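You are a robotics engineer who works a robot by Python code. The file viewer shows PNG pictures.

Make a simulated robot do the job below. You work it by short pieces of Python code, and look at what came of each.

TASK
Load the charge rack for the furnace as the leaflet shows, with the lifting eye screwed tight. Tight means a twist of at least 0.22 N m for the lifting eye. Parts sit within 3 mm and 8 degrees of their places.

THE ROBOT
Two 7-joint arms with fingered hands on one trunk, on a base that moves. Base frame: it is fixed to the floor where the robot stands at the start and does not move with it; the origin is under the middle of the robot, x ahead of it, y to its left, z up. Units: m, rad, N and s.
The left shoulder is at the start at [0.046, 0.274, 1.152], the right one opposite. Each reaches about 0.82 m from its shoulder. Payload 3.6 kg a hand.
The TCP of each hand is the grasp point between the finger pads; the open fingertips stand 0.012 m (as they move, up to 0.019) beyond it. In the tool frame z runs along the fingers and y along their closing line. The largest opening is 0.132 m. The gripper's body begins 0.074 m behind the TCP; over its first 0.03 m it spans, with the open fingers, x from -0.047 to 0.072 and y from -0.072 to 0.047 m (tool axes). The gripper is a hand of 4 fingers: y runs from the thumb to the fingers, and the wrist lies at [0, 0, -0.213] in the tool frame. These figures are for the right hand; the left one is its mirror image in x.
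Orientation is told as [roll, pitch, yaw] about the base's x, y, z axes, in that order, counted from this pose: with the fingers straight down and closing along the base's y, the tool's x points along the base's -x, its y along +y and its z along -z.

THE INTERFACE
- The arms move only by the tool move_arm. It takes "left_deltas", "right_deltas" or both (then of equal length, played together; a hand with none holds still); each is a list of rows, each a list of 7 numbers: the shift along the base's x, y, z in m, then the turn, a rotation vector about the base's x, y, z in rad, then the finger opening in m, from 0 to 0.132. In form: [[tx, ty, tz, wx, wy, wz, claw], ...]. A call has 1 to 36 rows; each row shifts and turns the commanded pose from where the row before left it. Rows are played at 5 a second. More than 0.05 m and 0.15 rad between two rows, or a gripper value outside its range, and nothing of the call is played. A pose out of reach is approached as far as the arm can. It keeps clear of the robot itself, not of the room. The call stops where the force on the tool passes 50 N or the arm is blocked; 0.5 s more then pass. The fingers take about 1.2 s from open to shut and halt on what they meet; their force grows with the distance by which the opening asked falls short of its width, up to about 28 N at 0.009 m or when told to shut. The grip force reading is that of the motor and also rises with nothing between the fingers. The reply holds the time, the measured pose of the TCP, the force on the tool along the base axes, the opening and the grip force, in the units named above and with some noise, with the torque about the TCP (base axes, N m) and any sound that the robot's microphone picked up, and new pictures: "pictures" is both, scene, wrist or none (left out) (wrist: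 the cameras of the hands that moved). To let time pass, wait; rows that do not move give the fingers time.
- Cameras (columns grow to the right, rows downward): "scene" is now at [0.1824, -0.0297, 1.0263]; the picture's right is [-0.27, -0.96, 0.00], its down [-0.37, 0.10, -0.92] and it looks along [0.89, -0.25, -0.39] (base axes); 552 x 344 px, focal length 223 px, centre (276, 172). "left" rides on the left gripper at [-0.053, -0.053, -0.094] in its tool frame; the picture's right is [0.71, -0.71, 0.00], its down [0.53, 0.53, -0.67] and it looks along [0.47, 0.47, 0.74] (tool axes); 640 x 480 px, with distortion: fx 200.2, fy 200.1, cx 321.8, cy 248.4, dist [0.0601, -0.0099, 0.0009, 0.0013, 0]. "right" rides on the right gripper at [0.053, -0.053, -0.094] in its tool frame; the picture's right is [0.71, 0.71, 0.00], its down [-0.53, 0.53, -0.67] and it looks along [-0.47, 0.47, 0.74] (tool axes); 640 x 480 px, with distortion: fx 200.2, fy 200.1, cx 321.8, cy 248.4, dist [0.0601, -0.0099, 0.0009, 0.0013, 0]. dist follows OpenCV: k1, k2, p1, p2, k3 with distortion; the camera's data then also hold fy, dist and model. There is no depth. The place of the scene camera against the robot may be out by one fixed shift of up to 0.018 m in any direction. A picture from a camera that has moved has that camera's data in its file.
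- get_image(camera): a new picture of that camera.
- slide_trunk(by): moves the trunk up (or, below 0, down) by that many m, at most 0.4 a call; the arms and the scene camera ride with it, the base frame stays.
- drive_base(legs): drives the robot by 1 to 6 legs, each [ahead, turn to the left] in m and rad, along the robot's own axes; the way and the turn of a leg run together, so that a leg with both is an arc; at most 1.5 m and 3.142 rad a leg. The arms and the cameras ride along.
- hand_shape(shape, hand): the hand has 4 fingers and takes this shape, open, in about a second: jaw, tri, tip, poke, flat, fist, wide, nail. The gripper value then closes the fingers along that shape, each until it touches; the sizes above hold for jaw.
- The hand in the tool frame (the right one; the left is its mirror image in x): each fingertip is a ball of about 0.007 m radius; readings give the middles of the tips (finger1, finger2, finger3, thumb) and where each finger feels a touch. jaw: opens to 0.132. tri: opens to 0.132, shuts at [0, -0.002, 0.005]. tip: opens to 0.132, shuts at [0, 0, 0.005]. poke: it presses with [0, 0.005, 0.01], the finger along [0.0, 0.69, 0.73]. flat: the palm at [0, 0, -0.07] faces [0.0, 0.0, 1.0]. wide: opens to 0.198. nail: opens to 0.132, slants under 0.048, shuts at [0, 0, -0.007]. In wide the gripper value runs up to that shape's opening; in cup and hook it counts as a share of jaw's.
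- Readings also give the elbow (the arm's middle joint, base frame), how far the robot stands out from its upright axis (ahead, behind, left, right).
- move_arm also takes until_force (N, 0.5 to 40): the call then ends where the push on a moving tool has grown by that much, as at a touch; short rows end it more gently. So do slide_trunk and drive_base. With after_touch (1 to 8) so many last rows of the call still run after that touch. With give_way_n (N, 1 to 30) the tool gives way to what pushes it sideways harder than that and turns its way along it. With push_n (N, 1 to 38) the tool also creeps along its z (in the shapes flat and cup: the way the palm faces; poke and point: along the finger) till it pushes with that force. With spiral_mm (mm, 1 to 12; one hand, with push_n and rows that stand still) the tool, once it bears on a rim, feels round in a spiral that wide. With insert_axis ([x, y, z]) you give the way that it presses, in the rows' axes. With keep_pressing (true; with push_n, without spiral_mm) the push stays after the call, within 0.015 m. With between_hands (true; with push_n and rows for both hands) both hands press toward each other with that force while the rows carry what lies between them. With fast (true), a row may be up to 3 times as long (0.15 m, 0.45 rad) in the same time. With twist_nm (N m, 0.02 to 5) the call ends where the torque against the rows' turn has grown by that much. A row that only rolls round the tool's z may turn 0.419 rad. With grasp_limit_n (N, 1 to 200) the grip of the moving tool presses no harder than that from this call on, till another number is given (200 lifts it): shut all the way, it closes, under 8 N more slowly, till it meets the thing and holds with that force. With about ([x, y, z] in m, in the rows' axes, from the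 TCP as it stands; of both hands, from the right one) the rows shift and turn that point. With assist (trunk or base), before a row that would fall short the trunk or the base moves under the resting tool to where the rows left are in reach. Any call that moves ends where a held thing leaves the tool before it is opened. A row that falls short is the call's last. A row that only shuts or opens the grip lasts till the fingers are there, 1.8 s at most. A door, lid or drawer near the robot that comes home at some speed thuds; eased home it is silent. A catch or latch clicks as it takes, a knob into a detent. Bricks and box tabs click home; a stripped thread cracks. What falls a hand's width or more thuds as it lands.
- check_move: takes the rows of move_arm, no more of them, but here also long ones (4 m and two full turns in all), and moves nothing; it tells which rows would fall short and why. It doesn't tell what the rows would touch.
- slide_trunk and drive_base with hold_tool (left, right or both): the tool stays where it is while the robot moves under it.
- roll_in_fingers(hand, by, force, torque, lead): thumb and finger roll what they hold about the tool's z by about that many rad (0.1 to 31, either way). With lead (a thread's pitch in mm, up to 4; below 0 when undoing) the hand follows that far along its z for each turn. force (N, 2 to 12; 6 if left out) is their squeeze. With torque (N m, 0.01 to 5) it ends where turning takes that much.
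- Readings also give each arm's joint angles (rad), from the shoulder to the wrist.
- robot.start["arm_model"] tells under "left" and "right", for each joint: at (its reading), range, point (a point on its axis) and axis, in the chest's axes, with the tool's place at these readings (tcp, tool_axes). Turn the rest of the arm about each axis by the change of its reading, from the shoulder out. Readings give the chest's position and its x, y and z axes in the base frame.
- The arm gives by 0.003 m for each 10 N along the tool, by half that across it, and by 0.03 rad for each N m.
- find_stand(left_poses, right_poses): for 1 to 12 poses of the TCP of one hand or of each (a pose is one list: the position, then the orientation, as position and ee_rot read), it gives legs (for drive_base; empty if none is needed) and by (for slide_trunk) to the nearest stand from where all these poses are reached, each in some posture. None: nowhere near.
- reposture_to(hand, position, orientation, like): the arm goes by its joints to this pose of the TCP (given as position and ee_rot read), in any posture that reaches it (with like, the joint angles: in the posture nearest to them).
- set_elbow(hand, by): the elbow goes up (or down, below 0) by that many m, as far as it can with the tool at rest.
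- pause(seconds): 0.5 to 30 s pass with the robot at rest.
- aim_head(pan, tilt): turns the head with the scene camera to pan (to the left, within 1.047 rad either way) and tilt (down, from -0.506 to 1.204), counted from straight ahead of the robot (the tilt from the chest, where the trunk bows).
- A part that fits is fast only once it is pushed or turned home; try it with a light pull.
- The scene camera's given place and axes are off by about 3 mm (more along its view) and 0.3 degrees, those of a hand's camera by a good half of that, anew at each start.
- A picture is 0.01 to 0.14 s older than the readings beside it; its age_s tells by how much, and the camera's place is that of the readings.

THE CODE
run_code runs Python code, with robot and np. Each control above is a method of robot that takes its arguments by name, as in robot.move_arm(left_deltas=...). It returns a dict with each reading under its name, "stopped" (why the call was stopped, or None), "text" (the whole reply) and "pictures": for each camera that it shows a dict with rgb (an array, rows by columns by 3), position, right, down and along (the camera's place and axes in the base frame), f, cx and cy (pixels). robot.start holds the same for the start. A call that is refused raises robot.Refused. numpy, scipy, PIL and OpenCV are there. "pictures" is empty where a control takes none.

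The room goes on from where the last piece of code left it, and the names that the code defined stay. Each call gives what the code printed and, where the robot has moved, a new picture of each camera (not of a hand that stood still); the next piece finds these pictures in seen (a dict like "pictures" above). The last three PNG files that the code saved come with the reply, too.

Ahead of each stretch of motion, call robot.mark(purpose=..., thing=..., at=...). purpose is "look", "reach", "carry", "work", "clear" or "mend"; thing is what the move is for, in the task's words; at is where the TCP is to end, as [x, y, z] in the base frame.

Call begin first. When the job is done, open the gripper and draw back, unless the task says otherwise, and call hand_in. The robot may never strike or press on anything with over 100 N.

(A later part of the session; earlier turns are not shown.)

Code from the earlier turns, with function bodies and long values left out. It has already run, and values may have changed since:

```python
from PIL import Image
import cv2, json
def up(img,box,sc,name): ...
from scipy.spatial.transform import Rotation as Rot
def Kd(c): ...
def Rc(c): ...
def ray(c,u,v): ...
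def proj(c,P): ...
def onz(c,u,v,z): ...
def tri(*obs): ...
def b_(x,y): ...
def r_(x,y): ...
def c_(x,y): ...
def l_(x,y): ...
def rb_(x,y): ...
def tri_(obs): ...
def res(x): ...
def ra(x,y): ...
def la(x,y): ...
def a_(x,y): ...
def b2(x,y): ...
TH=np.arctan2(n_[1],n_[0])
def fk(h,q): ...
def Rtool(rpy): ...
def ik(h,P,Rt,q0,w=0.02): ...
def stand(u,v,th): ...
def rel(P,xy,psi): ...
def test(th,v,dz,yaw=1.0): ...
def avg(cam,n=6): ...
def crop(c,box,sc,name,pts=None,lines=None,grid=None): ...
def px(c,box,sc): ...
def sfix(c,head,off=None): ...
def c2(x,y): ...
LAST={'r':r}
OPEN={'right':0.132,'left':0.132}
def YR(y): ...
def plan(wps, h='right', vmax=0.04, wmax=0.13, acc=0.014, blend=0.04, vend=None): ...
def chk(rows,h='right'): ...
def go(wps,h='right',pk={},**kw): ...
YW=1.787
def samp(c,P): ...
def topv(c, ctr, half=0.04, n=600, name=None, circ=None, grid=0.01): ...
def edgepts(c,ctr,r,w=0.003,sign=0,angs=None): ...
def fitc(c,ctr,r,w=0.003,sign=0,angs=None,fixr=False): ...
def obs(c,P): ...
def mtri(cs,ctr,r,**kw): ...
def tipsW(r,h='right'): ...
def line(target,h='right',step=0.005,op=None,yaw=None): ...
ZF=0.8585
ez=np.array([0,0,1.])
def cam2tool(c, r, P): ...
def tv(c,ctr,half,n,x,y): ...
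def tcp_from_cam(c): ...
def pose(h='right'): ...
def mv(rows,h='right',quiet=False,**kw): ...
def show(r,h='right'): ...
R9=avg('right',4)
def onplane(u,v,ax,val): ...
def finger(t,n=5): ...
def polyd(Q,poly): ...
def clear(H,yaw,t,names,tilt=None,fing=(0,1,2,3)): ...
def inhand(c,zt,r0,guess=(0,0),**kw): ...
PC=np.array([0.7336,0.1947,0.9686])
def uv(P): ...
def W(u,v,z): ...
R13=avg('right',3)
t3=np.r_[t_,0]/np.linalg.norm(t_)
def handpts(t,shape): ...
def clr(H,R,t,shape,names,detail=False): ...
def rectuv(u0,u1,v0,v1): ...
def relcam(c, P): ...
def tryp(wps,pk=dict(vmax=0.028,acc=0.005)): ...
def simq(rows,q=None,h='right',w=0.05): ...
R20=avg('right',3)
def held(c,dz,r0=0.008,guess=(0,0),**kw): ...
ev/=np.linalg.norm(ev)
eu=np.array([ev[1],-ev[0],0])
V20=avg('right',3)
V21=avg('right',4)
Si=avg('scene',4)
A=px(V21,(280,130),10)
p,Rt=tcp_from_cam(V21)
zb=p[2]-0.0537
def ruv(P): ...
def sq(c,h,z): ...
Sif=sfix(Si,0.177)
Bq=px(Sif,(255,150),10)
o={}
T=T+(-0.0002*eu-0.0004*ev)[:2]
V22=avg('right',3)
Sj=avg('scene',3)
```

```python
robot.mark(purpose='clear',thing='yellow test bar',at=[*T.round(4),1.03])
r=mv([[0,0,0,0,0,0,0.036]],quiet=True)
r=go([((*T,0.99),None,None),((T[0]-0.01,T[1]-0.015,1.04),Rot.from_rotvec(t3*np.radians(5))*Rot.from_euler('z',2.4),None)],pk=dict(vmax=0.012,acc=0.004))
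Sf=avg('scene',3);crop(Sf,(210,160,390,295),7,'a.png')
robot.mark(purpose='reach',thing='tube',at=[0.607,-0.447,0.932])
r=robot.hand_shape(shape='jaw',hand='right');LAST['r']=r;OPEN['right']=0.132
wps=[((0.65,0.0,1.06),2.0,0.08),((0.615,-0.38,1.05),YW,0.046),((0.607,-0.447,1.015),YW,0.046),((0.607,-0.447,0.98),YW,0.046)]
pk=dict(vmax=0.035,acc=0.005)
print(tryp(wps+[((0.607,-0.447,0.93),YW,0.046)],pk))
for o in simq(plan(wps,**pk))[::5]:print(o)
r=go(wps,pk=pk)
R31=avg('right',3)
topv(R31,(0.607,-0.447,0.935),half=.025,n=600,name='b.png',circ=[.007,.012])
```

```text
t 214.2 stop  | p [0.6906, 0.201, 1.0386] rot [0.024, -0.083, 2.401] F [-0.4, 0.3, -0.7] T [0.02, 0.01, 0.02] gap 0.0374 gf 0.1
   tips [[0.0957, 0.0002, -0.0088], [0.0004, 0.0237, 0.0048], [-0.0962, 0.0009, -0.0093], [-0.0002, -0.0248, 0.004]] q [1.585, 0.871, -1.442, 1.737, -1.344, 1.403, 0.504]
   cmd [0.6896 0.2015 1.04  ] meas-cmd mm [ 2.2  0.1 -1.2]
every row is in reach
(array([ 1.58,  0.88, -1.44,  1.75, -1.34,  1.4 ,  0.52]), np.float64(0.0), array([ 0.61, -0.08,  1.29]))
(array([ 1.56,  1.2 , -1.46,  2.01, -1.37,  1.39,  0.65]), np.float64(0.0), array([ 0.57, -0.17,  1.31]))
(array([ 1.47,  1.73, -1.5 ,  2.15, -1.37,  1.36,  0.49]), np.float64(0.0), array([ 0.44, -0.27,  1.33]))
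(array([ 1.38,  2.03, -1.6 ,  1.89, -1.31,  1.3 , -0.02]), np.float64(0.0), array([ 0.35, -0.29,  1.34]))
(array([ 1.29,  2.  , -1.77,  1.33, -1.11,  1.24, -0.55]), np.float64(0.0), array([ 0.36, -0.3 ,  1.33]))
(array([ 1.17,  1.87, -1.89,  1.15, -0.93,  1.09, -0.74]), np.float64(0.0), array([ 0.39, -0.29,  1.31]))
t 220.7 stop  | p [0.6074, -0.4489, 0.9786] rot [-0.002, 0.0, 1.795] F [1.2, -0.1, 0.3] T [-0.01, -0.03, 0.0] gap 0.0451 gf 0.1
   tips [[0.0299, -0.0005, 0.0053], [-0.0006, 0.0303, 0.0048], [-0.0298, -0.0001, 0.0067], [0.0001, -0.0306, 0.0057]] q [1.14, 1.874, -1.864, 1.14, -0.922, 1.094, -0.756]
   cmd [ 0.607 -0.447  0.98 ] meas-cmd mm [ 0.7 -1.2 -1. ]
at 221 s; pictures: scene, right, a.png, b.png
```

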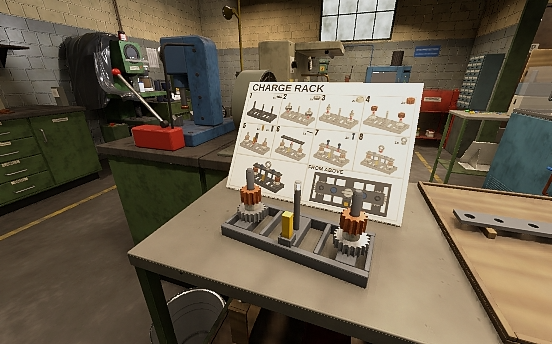

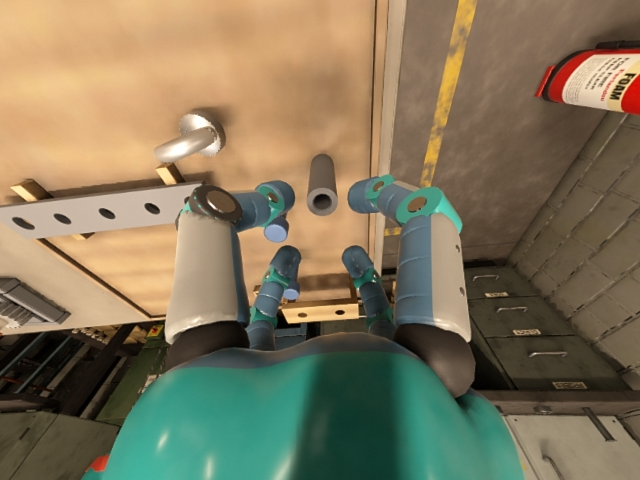

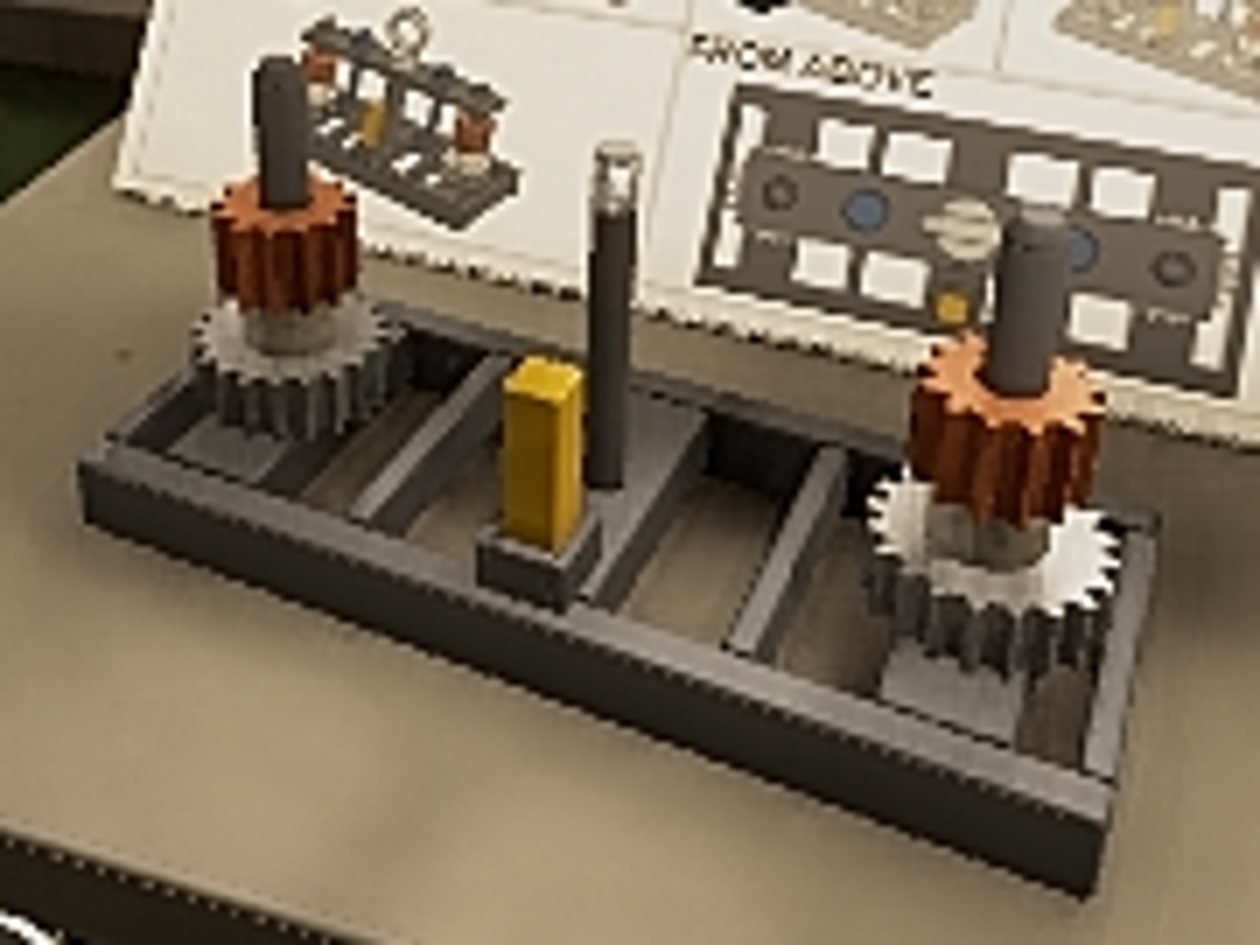

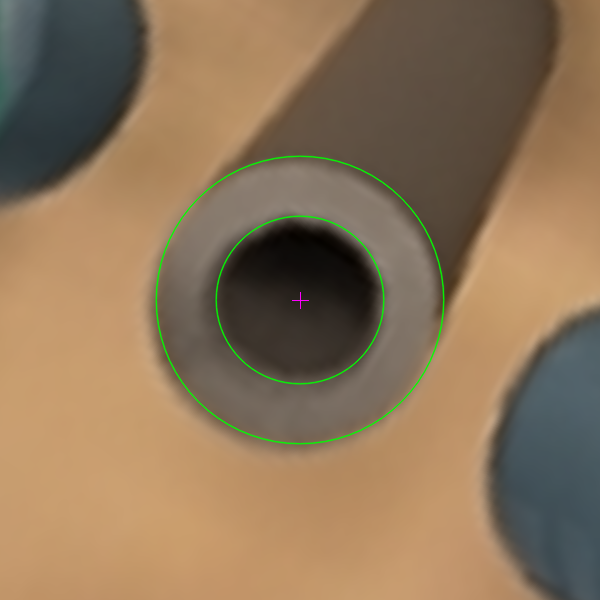

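```python
q=fitc(R31,(0.607,-0.447,0.935),0.0068,sign=1,w=0.002);print(q)
qb=fitc(R31,(0.607,-0.447,ZF),0.012,sign=1,w=0.003,angs=np.radians(np.linspace(-110,50,30)),fixr=True);print(qb)
X=relcam(R31,q[0]);print(X)
H=np.array([X[1][0],X[1][1],0.930])
r=mv(line(H,step=0.004),until_force=2)
assert r['stopped'] is None
R32=avg('right',3)
q=fitc(R32,(0.607,-0.447,0.935),0.0068,sign=1,w=0.002);X=relcam(R32,q[0]);print(q,X)
```

```text
(array([ 0.60693386, -0.44697471,  0.935     ]), np.float64(0.006671617706054971), np.float64(0.00013336894837088172))
(array([ 0.60618102, -0.44639184,  0.8585    ]), 0.012, np.float64(7.3868479871978e-05))
(array([0.0005, 0.0009, 0.0444]), array([ 0.6062, -0.4476,  0.9356]))
t 223.7 stop  | p [0.6058, -0.4479, 0.9312] rot [-0.002, 0.002, 1.793] F [-0.4, 0.1, 0.7] T [0.0, -0.01, 0.0] gap 0.0451 gf 0.0
   tips [[0.0299, -0.0005, 0.0053], [-0.0006, 0.0303, 0.0048], [-0.0298, -0.0001, 0.0067], [0.0001, -0.0306, 0.0057]] q [1.026, 1.789, -1.901, 1.107, -0.812, 0.967, -0.805]
   cmd [ 0.6062 -0.4476  0.93  ] meas-cmd mm [ 0.4 -0.2  0.2]
(array([ 0.60899181, -0.44771106,  0.935     ]), np.float64(0.006526001809664664), np.float64(0.0001114445547526658)) (array([ 0.0017, -0.0015, -0.0057]), array([ 0.608 , -0.4489,  0.9357]))
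at 224 s; pictures: scene, right
```

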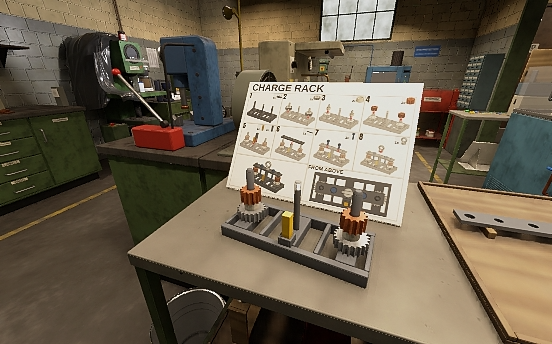

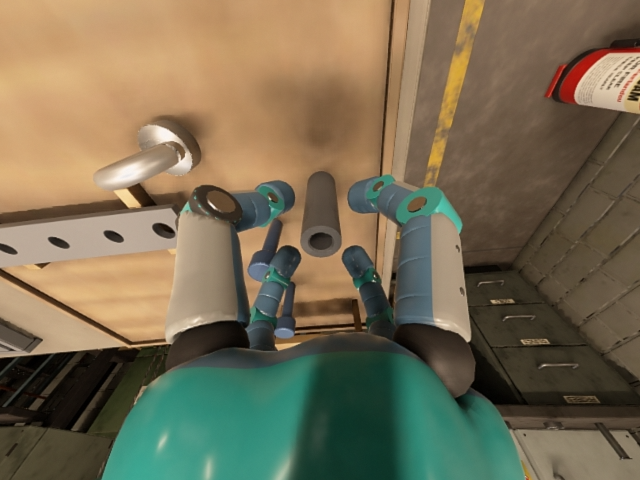

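```python
qb=fitc(R32,(0.607,-0.447,ZF),0.012,sign=1,w=0.003,angs=np.radians(np.linspace(-110,50,30)),fixr=True);print(qb,relcam(R32,qb[0]))
for z in(0.930,0.932,0.934):
    print(z,[fitc(c,(0.607,-0.447,z),0.0068,sign=1,w=0.002)[:2] for c in(R31,R32)])
```

```text
(array([ 0.60793233, -0.44704313,  0.8585    ]), 0.012, np.float64(4.410586874769562e-05)) (array([ 0.0006, -0.0006,  0.0708]), array([ 0.6069, -0.4481,  0.8592]))
0.93 [(array([ 0.60460209, -0.4455122 ,  0.93      ]), np.float64(0.006915550063158397)), (array([ 0.60548694, -0.44548644,  0.93      ]), np.float64(0.006883561182420101))]
0.932 [(array([ 0.6055366 , -0.44610286,  0.932     ]), np.float64(0.006816389218156762)), (array([ 0.60688001, -0.44638217,  0.932     ]), np.float64(0.006731566022607823))]
0.934 [(array([ 0.60646841, -0.4466853 ,  0.934     ]), np.float64(0.006719059838641531)), (array([ 0.60828866, -0.44726084,  0.934     ]), np.float64(0.006596496680254497))]
at 224 s; pictures: none, as the robot has not moved
```

```python
r=mv([[0.0006,-0.0004,0,0,0,0,0.032],[0,0,0,0,0,0,0.0]],grasp_limit_n=15)
R33=avg('right',3)
AB=np.radians(np.linspace(-110,50,30))
def tubepose(c):
    a=held(c,0.003,0.0068,sign=1,w=0.002);b=held(c,0.003-0.075,0.012,w=0.003,angs=AB,fixr=True);return a[0].round(4),b[0].round(4),b[2],a[3].round(4)
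print(tubepose(R33))
assert 0.015<r['right_finger_gap']<0.028
robot.mark(purpose='carry',thing='tube',at=[0.733,0.1946,0.945])
p=pose()[0]
r=go([(p+0.03*ez,None,None),(p+0.09*ez,None,None)],pk=dict(vmax=0.012,acc=0.004),quiet=True)
R34=avg('right',3);print(tubepose(R34))
T=np.array([0.7328,0.1946])
r=go([((0.61,-0.42,1.06),None,None),((0.655,-0.05,1.09),None,None),(np.r_[T,1.095]-0.015*eu,YW,None),(np.r_[T,1.065]-0.012*eu,YW,None)],pk=dict(vmax=0.035,acc=0.005))
V23=avg('right',4);Sk=avg('scene',4);print(tubepose(V23))
crop(V23,(280,120,370,270),8,'a.png');crop(Sk,(265,110,335,220),10,'b.png')
```

```text
t 225.4 stop  | p [0.606, -0.4487, 0.9292] rot [-0.002, 0.002, 1.795] F [-0.8, 0.6, -0.3] T [-0.01, 0.01, 0.04] gap 0.0186 gf 10.5
   tips [[0.0159, 0.0007, 0.0045], [0.0002, 0.0167, 0.0058], [-0.0179, -0.0004, 0.0044], [0.0001, -0.0153, 0.0049]] q [1.025, 1.785, -1.901, 1.1, -0.808, 0.969, -0.81]
   right_touch : [[0.0106, 0.0002, 0.0059], [0.0009, 0.0123, 0.0065], [-0.0126, 0.0001, 0.0043], [0.0002, -0.0099, 0.0049]]
   cmd [ 0.6068 -0.448   0.93  ] meas-cmd mm [ 0.3  0.3 -0.8]
(array([-0.0013,  0.0023,  0.003 ]), array([-0.0009,  0.0019, -0.072 ]), np.float64(7e-05), array([ 0.6083, -0.4468,  0.9293]))
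(array([ 0.0002, -0.0001,  0.003 ]), array([-0.0014,  0.0018, -0.072 ]), np.float64(4e-05), array([ 0.6084, -0.4476,  1.0194]))
t 233.5 stop  | p [0.7233, 0.2011, 1.065] rot [-0.002, -0.007, 1.793] F [-0.2, 0.0, -1.9] T [-0.03, -0.03, -0.01] gap 0.0188 gf 14.7
   tips [[0.014, 0.0, 0.0046], [-0.0003, 0.016, 0.0049], [-0.0167, 0.0006, 0.0039], [0.0001, -0.0153, 0.0049]] q [1.651, 0.85, -1.454, 1.649, -1.365, 1.443, 1.07]
   right_touch : [[0.0099, -0.0001, 0.0048], [0.0002, 0.0125, 0.005], [-0.0128, 0.0, 0.0042], [0.0004, -0.0115, 0.0052]]
   cmd [0.7227 0.2011 1.065 ] meas-cmd mm [ 0.9  0.1 -0.1]
(array([-0.0002,  0.0001,  0.003 ]), array([-0.0012,  0.0024, -0.072 ]), np.float64(4e-05), array([0.7238, 0.2012, 1.0647]))
at 234 s; pictures: scene, right, a.png, b.png
```

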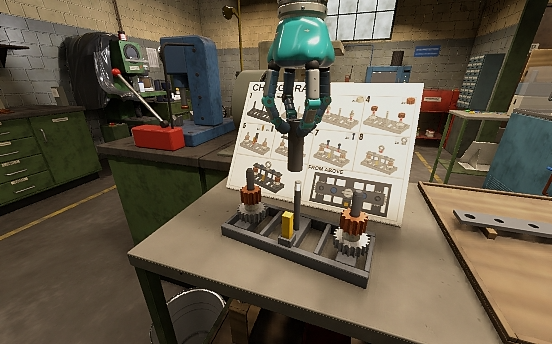

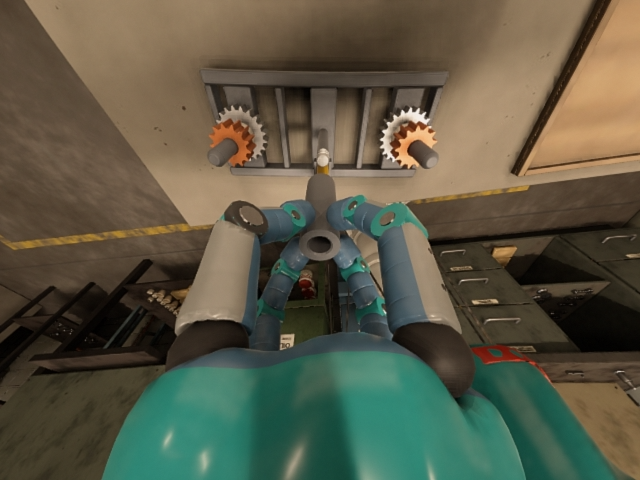

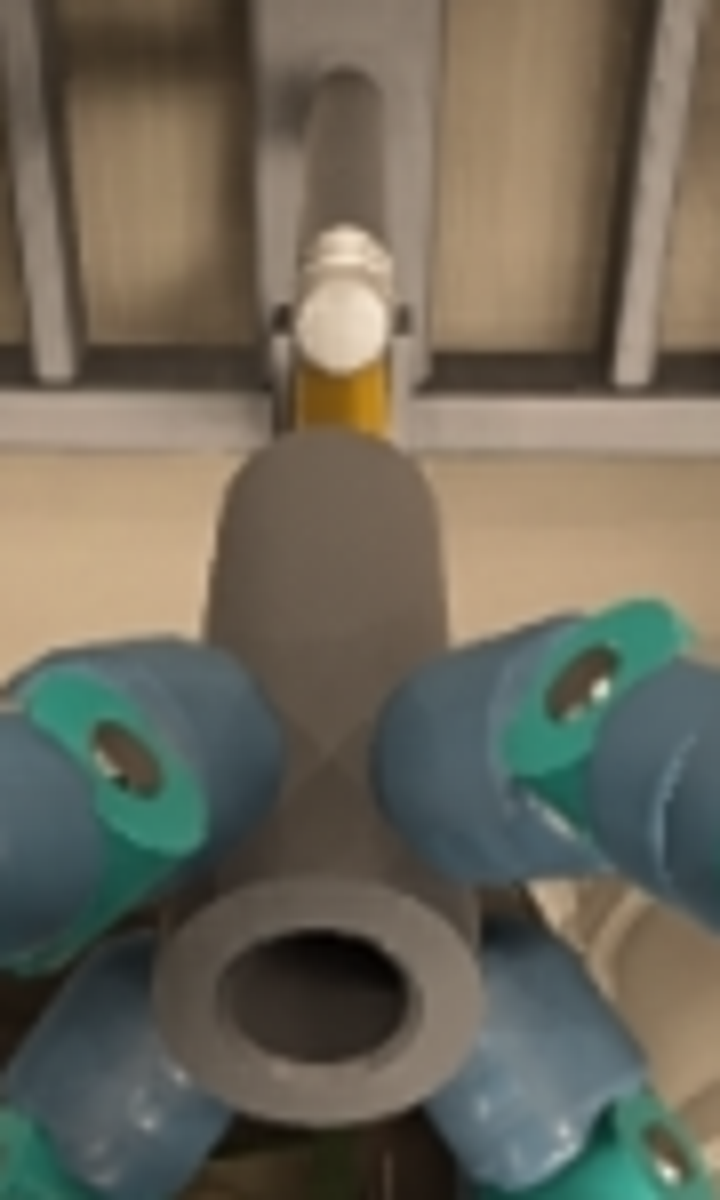

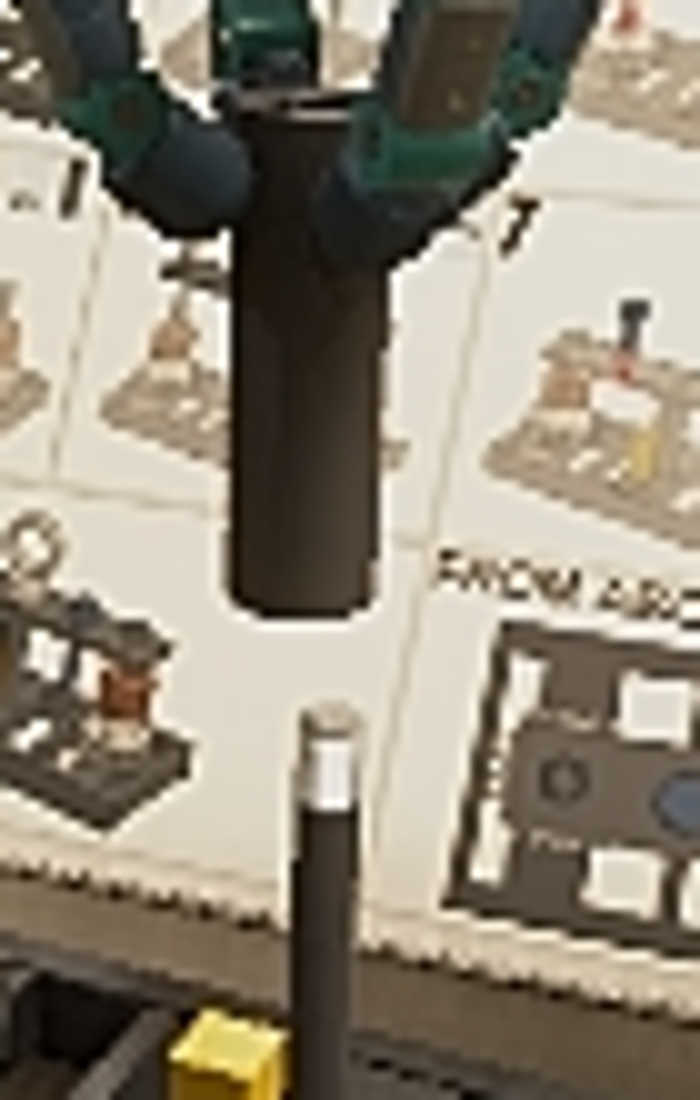

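```python
Skf=sfix(Sk,0.177);Bq=px(Skf,(265,110),10)
p=tcp_from_cam(V23)[0]
qb=fitc(V23,p+[-0.001,0.002,-0.072],0.012,w=0.003,angs=AB,fixr=True)[0]
qp=fitc(V23,PC,0.0053,w=0.002,sign=-1,angs=np.radians(np.linspace(40,260,30)));print(qp)
A=px(V23,(280,120),8)
Pp=tri(A(342,325),Bq(332,718));Pb=tri(obs(V23,qb),Bq(303,599));print(Pp,Pb,p)
print(ruv(Pp[0]),ruv(Pb[0]),ruv(onz(*A(342,325),PC[2])),ruv(qb))
for c in(R33,R34,V23):print(held(c,0.003,0.0068,sign=1,w=0.002)[:3],held(c,0.003,0.012,w=0.002)[:3])
Image.fromarray(np.hstack([crop(c,(290,160,355,275),8,None) for c in(R33,R34,V23)])).save('a.png')
```

```text
(array([0.73352662, 0.19524501, 0.9686    ]), np.float64(0.005104280524587597), np.float64(6.517607094073582e-05))
(array([0.7317, 0.1948, 0.9635]), [[1.5, -0.6], [-0.9, -0.1]]) (array([0.721 , 0.2027, 0.9894]), [[1.9, -0.7], [-1.1, -0.2]]) [0.72383476 0.2012044  1.06472132]
[-1.700e-03 -9.000e-04  9.635e-01] [-1.490e-02 -1.000e-04  9.894e-01] [-4.000e-04  4.000e-04  9.686e-01] [-0.014   0.0016  0.9927]
(array([-0.00131361,  0.00227752,  0.003     ]), np.float64(0.00689), np.float64(0.00021)) (array([2.32226944e-03, 7.27396693e-06, 3.00000000e-03]), np.float64(0.01152), np.float64(0.00037))
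(array([ 2.12472009e-04, -6.37274229e-05,  3.00000000e-03]), np.float64(0.0061), np.float64(0.00036)) (array([0.00200531, 0.00044184, 0.003     ]), np.float64(0.01137), np.float64(0.00038))
(array([-2.16417266e-04,  8.71448124e-05,  3.00000000e-03]), np.float64(0.00678), np.float64(0.00053)) (array([1.39073886e-03, 2.14028731e-06, 3.00000000e-03]), np.float64(0.01109), np.float64(0.00033))
at 234 s; pictures: a.png
```

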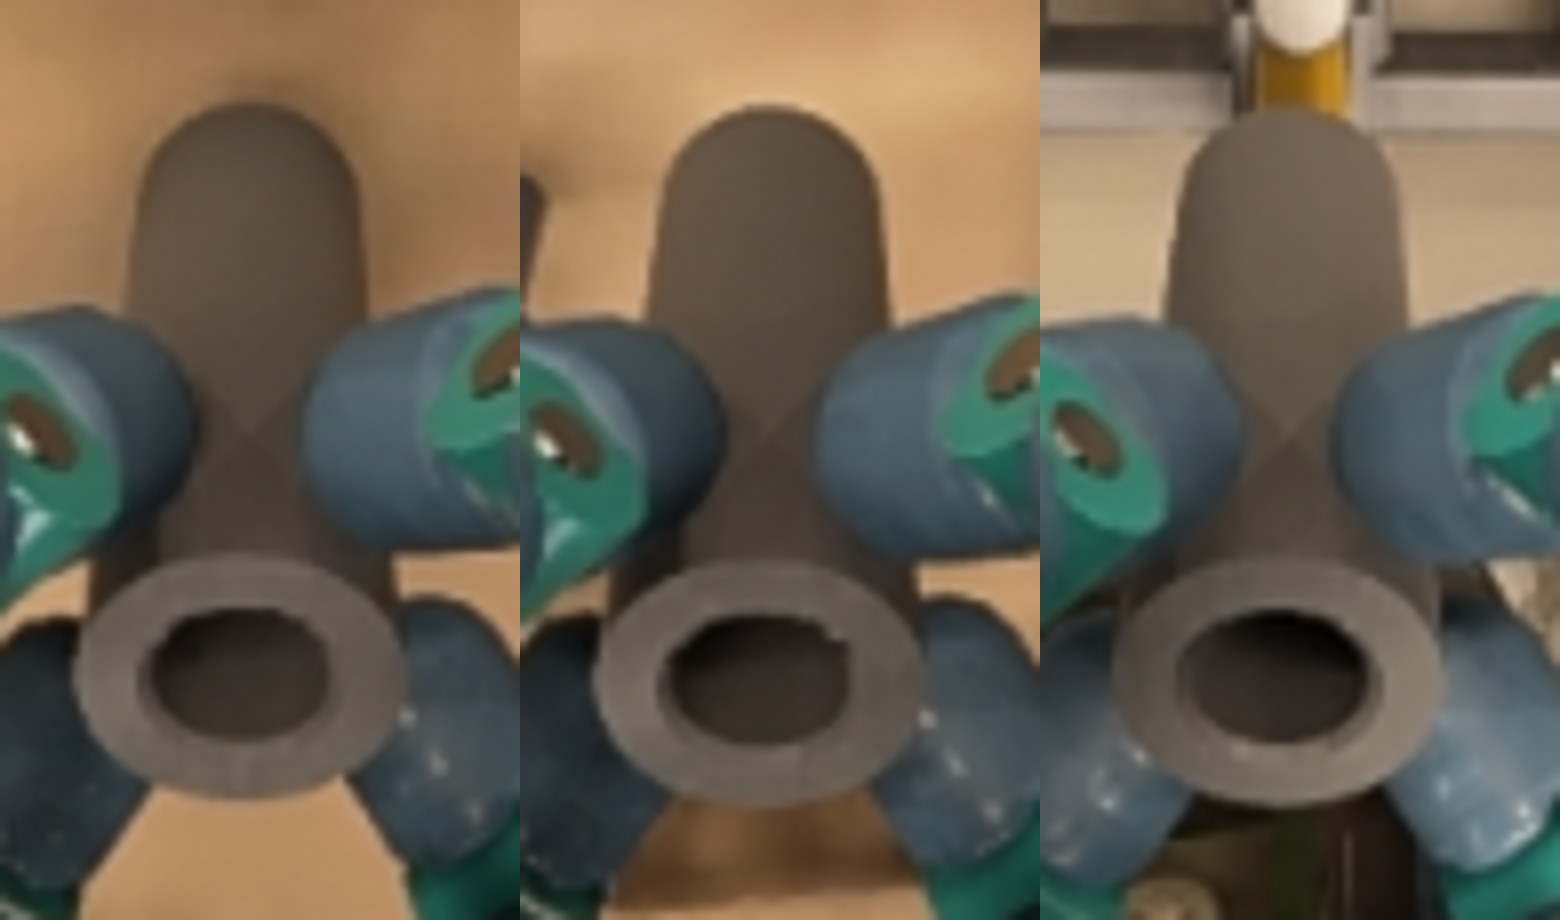

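```python
p=pose()[0];T=(p+0.0134*eu-0.001*ev)[:2];print(T)
r=go([((*T,1.05),None,None)],pk=dict(vmax=0.007,acc=0.004),quiet=True)
r=mv(line((*T,1.022),step=0.0035),until_force=2.5)
Sl=avg('scene',3);crop(Sl,(265,120,335,230),8,'a.png')
```

```text
[0.73343684 0.19300174]
t 236.8 stop  | p [0.7337, 0.1926, 1.0223] rot [-0.002, -0.007, 1.795] F [-0.2, 0.1, -2.2] T [0.0, -0.01, 0.04] gap 0.0188 gf 15.2
   tips [[0.014, 0.0, 0.0046], [-0.0003, 0.016, 0.0049], [-0.0167, 0.0006, 0.0039], [0.0001, -0.0153, 0.0049]] q [1.578, 0.836, -1.487, 1.623, -1.429, 1.381, 1.038]
   right_touch : [[0.0096, -0.0002, 0.0051], [0.0005, 0.0118, 0.0052], [-0.0133, -0.0001, 0.0036], [0.0002, -0.0105, 0.0054]]
   cmd [0.7334 0.193  1.022 ] meas-cmd mm [ 0.7 -0.5  0. ]
at 237 s; pictures: scene, right, a.png
```

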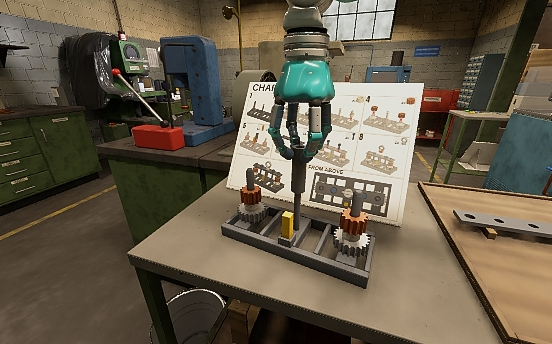

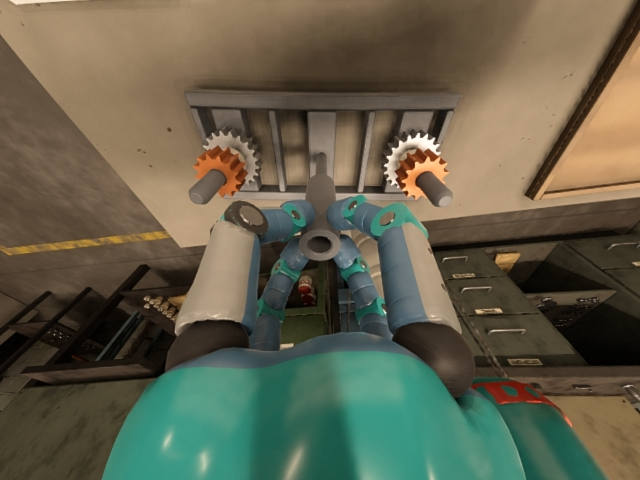

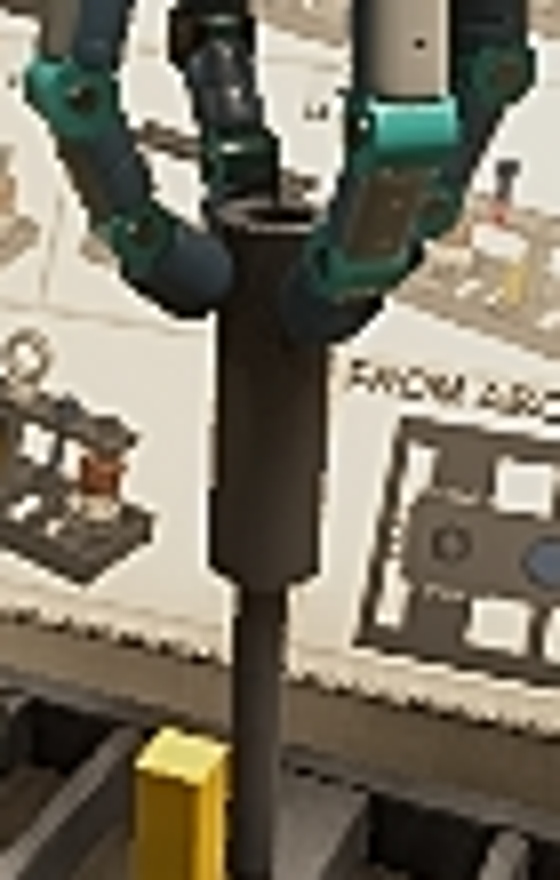

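```python
r=mv(line((*T,0.941)),until_force=3.5)
assert pose()[0][2]<0.949
TCEN=T.copy()
robot.mark(purpose='clear',thing='tube',at=[*T.round(4),1.03])
r=mv([[0,0,0,0,0,0,0.05]],quiet=True)
V24=avg('right',3)
r=go([((*T,1.0),None,None),((T[0]-0.008,T[1]-0.01,1.04),None,0.07)],pk=dict(vmax=0.016,acc=0.005))
V25=avg('right',4)
Sf=avg('scene',3);crop(Sf,(210,160,390,295),7,'a.png')
def topv2(c,ctr,hu,hv,sc,ang):
    a=np.array([np.cos(ang),np.sin(ang),0]);b=np.array([-a[1],a[0],0])
    gu=np.arange(hu,-hu-1e-9,-sc);gv=np.arange(hv,-hv-1e-9,-sc);U,V=np.meshgrid(gu,gv,indexing='ij')
    P=np.array(ctr)+U[...,None]*a+V[...,None]*b
    m=proj(c,P.reshape(-1,3)).reshape(*U.shape,2).astype(np.float32)
    im=cv2.remap(c['rgb'],m[...,0],m[...,1],cv2.INTER_CUBIC)
    for k in(-2,-1,0,1,2): cv2.drawMarker(im,(int(round((hv-k*0.0475)/sc)),int(round(hu/sc))),(255,0,255),cv2.MARKER_CROSS,14,1)
    return im
BC=np.array([0.693,-0.229,0.8785])
Image.fromarray(np.vstack([topv2(c,BC,0.035,0.13,0.0002,TH) for c in(R9,R20,R13)])).save('b.png')
```

```text
t 240.9 stop stopped in row 17 (right hand): the force on the tool changed by as mu | p [0.7341, 0.1931, 0.9438] rot [-0.002, -0.007, 1.795] F [0.6, 0.4, -0.8] T [0.03, -0.03, 0.0] gap 0.0189 gf 14.6
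   tips [[0.0139, 0.0005, 0.0038], [-0.0003, 0.016, 0.0049], [-0.0167, 0.0006, 0.0039], [0.0001, -0.0153, 0.0049]] q [1.457, 0.77, -1.546, 1.583, -1.545, 1.267, 1.051]
   right_touch : [[0.0098, -0.0005, 0.0038], [0.0002, 0.0113, 0.0041], [-0.0136, -0.0001, 0.0045], [-0.0003, -0.011, 0.0045]]
   cmd [0.7334 0.193  0.9435] meas-cmd mm [ 1.4 -0.1  0. ]
t 244.3 stop  | p [0.7248, 0.1824, 1.0397] rot [-0.003, -0.007, 1.795] F [0.0, 0.0, -0.3] T [-0.01, 0.0, 0.0] gap 0.0693 gf 0.1
   tips [[0.0417, 0.0002, 0.0054], [-0.0002, 0.0416, 0.0051], [-0.0417, 0.0002, 0.0051], [0.0006, -0.0411, 0.005]] q [1.588, 0.885, -1.457, 1.682, -1.415, 1.414, 1.054]
   cmd [0.7254 0.183  1.04  ] meas-cmd mm [ 0.9 -0.2  0.2]
at 244 s; pictures: scene, right, a.png, b.png
```

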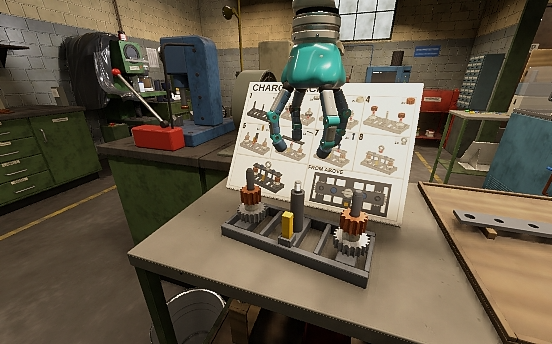

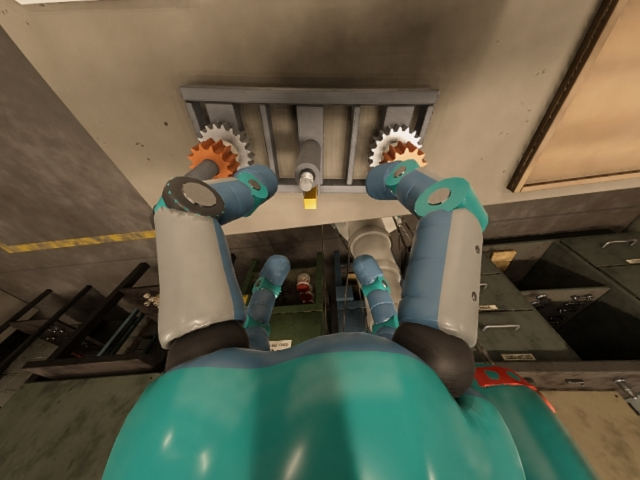

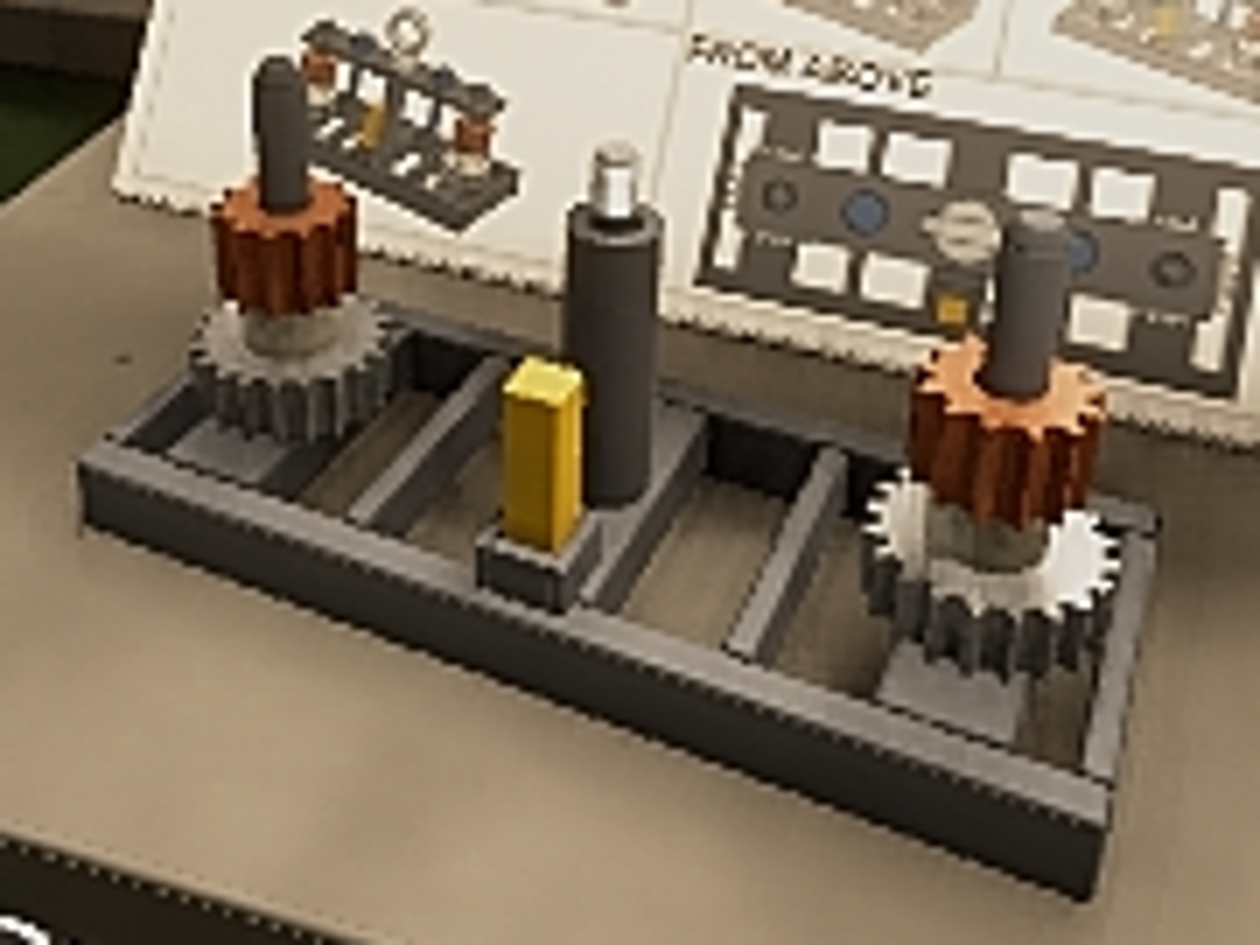

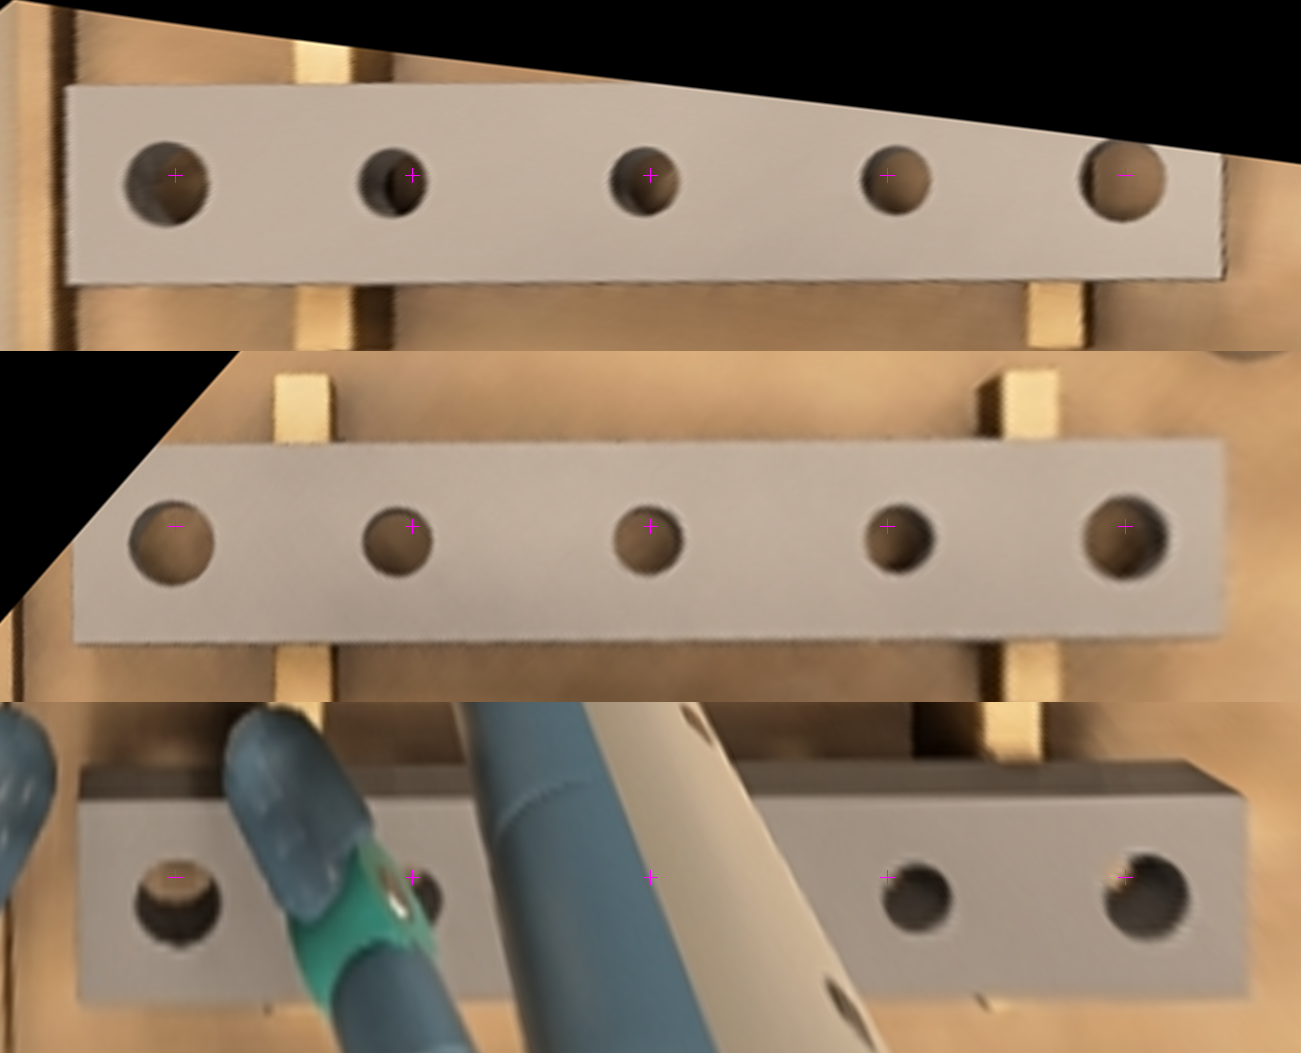

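```python
BC=np.array([0.6915,-0.2280,0.8795]);YBAR=TH+np.radians(135.3)
robot.mark(purpose='reach',thing='top bar',at=[0.6915,-0.228,0.880])
r=go([((0.66,0.02,1.05),None,0.082),((0.68,-0.20,1.02),YBAR,0.082),((*BC[:2],0.97),YBAR,0.082),((*BC[:2],0.935),YBAR,0.082)],pk=dict(vmax=0.032,acc=0.005))
R35=avg('right',3)
Image.fromarray(topv2(R35,BC,0.035,0.13,0.0002,TH)).save('a.png')
q=fitc(R35,BC,0.007,sign=1,w=0.003);print(q,relcam(R35,q[0]))
```

```text
t 248.9 stop  | p [0.6907, -0.2281, 0.9344] rot [-0.001, -0.002, 1.938] F [0.4, 0.6, 0.2] T [0.04, 0.01, 0.01] gap 0.0809 gf 0.1
   tips [[0.0466, 0.0, 0.0046], [0.0011, 0.0466, 0.0054], [-0.0471, 0.0006, 0.0054], [-0.0002, -0.0469, 0.0052]] q [1.164, 1.695, -1.648, 1.658, -1.36, 1.026, -0.054]
   cmd [ 0.6915 -0.228   0.935 ] meas-cmd mm [-0.   0.1 -0.9]
(array([ 0.68999326, -0.22801204,  0.8795    ]), np.float64(0.006912010981513939), np.float64(7.575252950391912e-05)) (array([0.0008, 0.0024, 0.0543]), array([ 0.6895, -0.2296,  0.8807]))
at 249 s; pictures: scene, right, a.png
```

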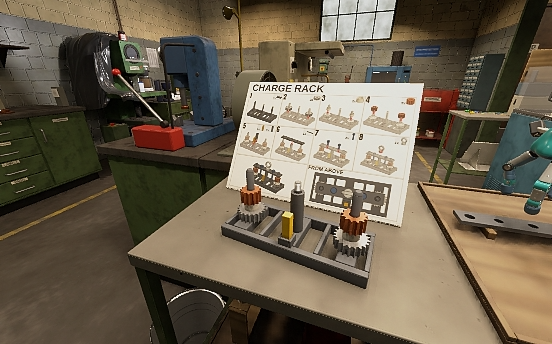

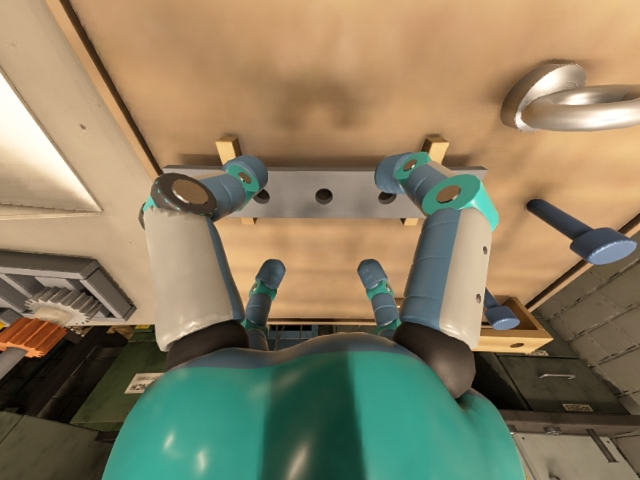

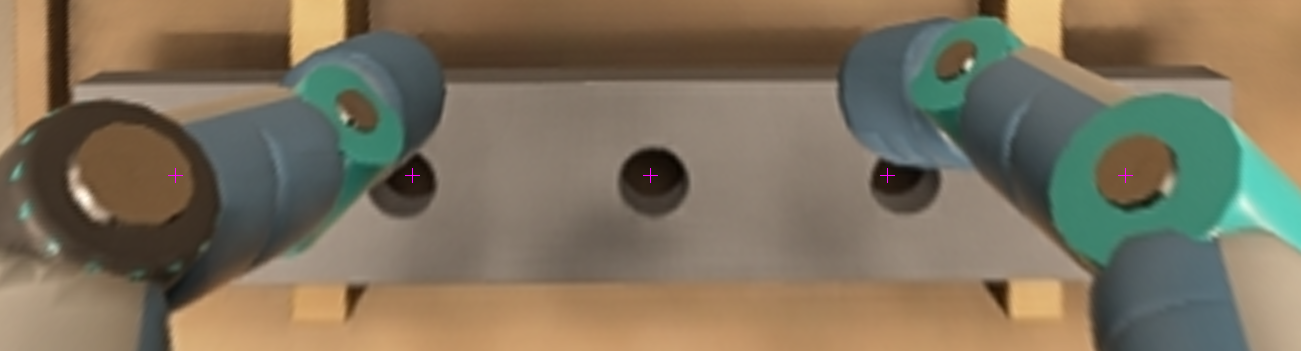

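```python
r=mv(line((0.6899,-0.2295,0.8805),step=0.0045),until_force=2.5)
assert r['stopped'] is None
R36=avg('right',3)
q=fitc(R36,(0.690,-0.228,0.8795),0.007,sign=1,w=0.003);X=relcam(R36,q[0]);print(q,X)
assert np.linalg.norm(X[0][:2])<0.003
r=mv([[0,0,0,0,0,0,0.0]],grasp_limit_n=26)
R37=avg('right',3)
print(held(R37,-0.0005,0.007,sign=1))
crop(R37,(120,150,520,300),4,'a.png',pts=tipsW(r))
```

```text
t 251.9 stop  | p [0.69, -0.23, 0.8799] rot [-0.001, -0.002, 1.938] F [-0.6, 0.5, -0.5] T [0.0, 0.03, -0.04] gap 0.0809 gf 0.1
   tips [[0.0466, 0.0, 0.0046], [0.0011, 0.0466, 0.0054], [-0.0471, 0.0006, 0.0054], [-0.0002, -0.0469, 0.0052]] q [1.065, 1.604, -1.672, 1.59, -1.377, 0.902, -0.058]
   cmd [ 0.6899 -0.2295  0.8805] meas-cmd mm [ 0.9 -0.5 -1.2]
(array([ 0.69098612, -0.22787733,  0.8795    ]), np.float64(0.006862965225561014), np.float64(7.084782873108438e-05)) (array([-0.001 , -0.0001, -0.0008]), array([ 0.6896, -0.2286,  0.8813]))
t 253.4 stop  | p [0.6898, -0.2297, 0.8795] rot [-0.001, -0.002, 1.938] F [-0.16, 0.11, -0.01] T [0.02, -0.04, -0.02] gap 0.0534 gf 25.7
   tips [[0.0325, 0.0003, 0.004], [-0.0005, 0.0347, 0.0049], [-0.034, 0.0002, 0.0047], [-0.0003, -0.0322, 0.0052]] q [1.065, 1.604, -1.672, 1.59, -1.379, 0.902, -0.056]
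   right_touch : [[0.0299, 0.003, 0.0038], [0.0013, 0.032, 0.0048], [-0.0324, -0.0019, 0.0058], [-0.0018, -0.0303, 0.0053]]
   cmd [ 0.6899 -0.2295  0.8805] meas-cmd mm [ 0.8 -0.1 -1.6]
(array([-0.0017165 ,  0.00230343, -0.0005    ]), np.float64(0.00701), np.float64(7e-05), array([ 0.69157985, -0.22958774,  0.8783377 ]))
at 253 s; pictures: scene, right, a.png
```

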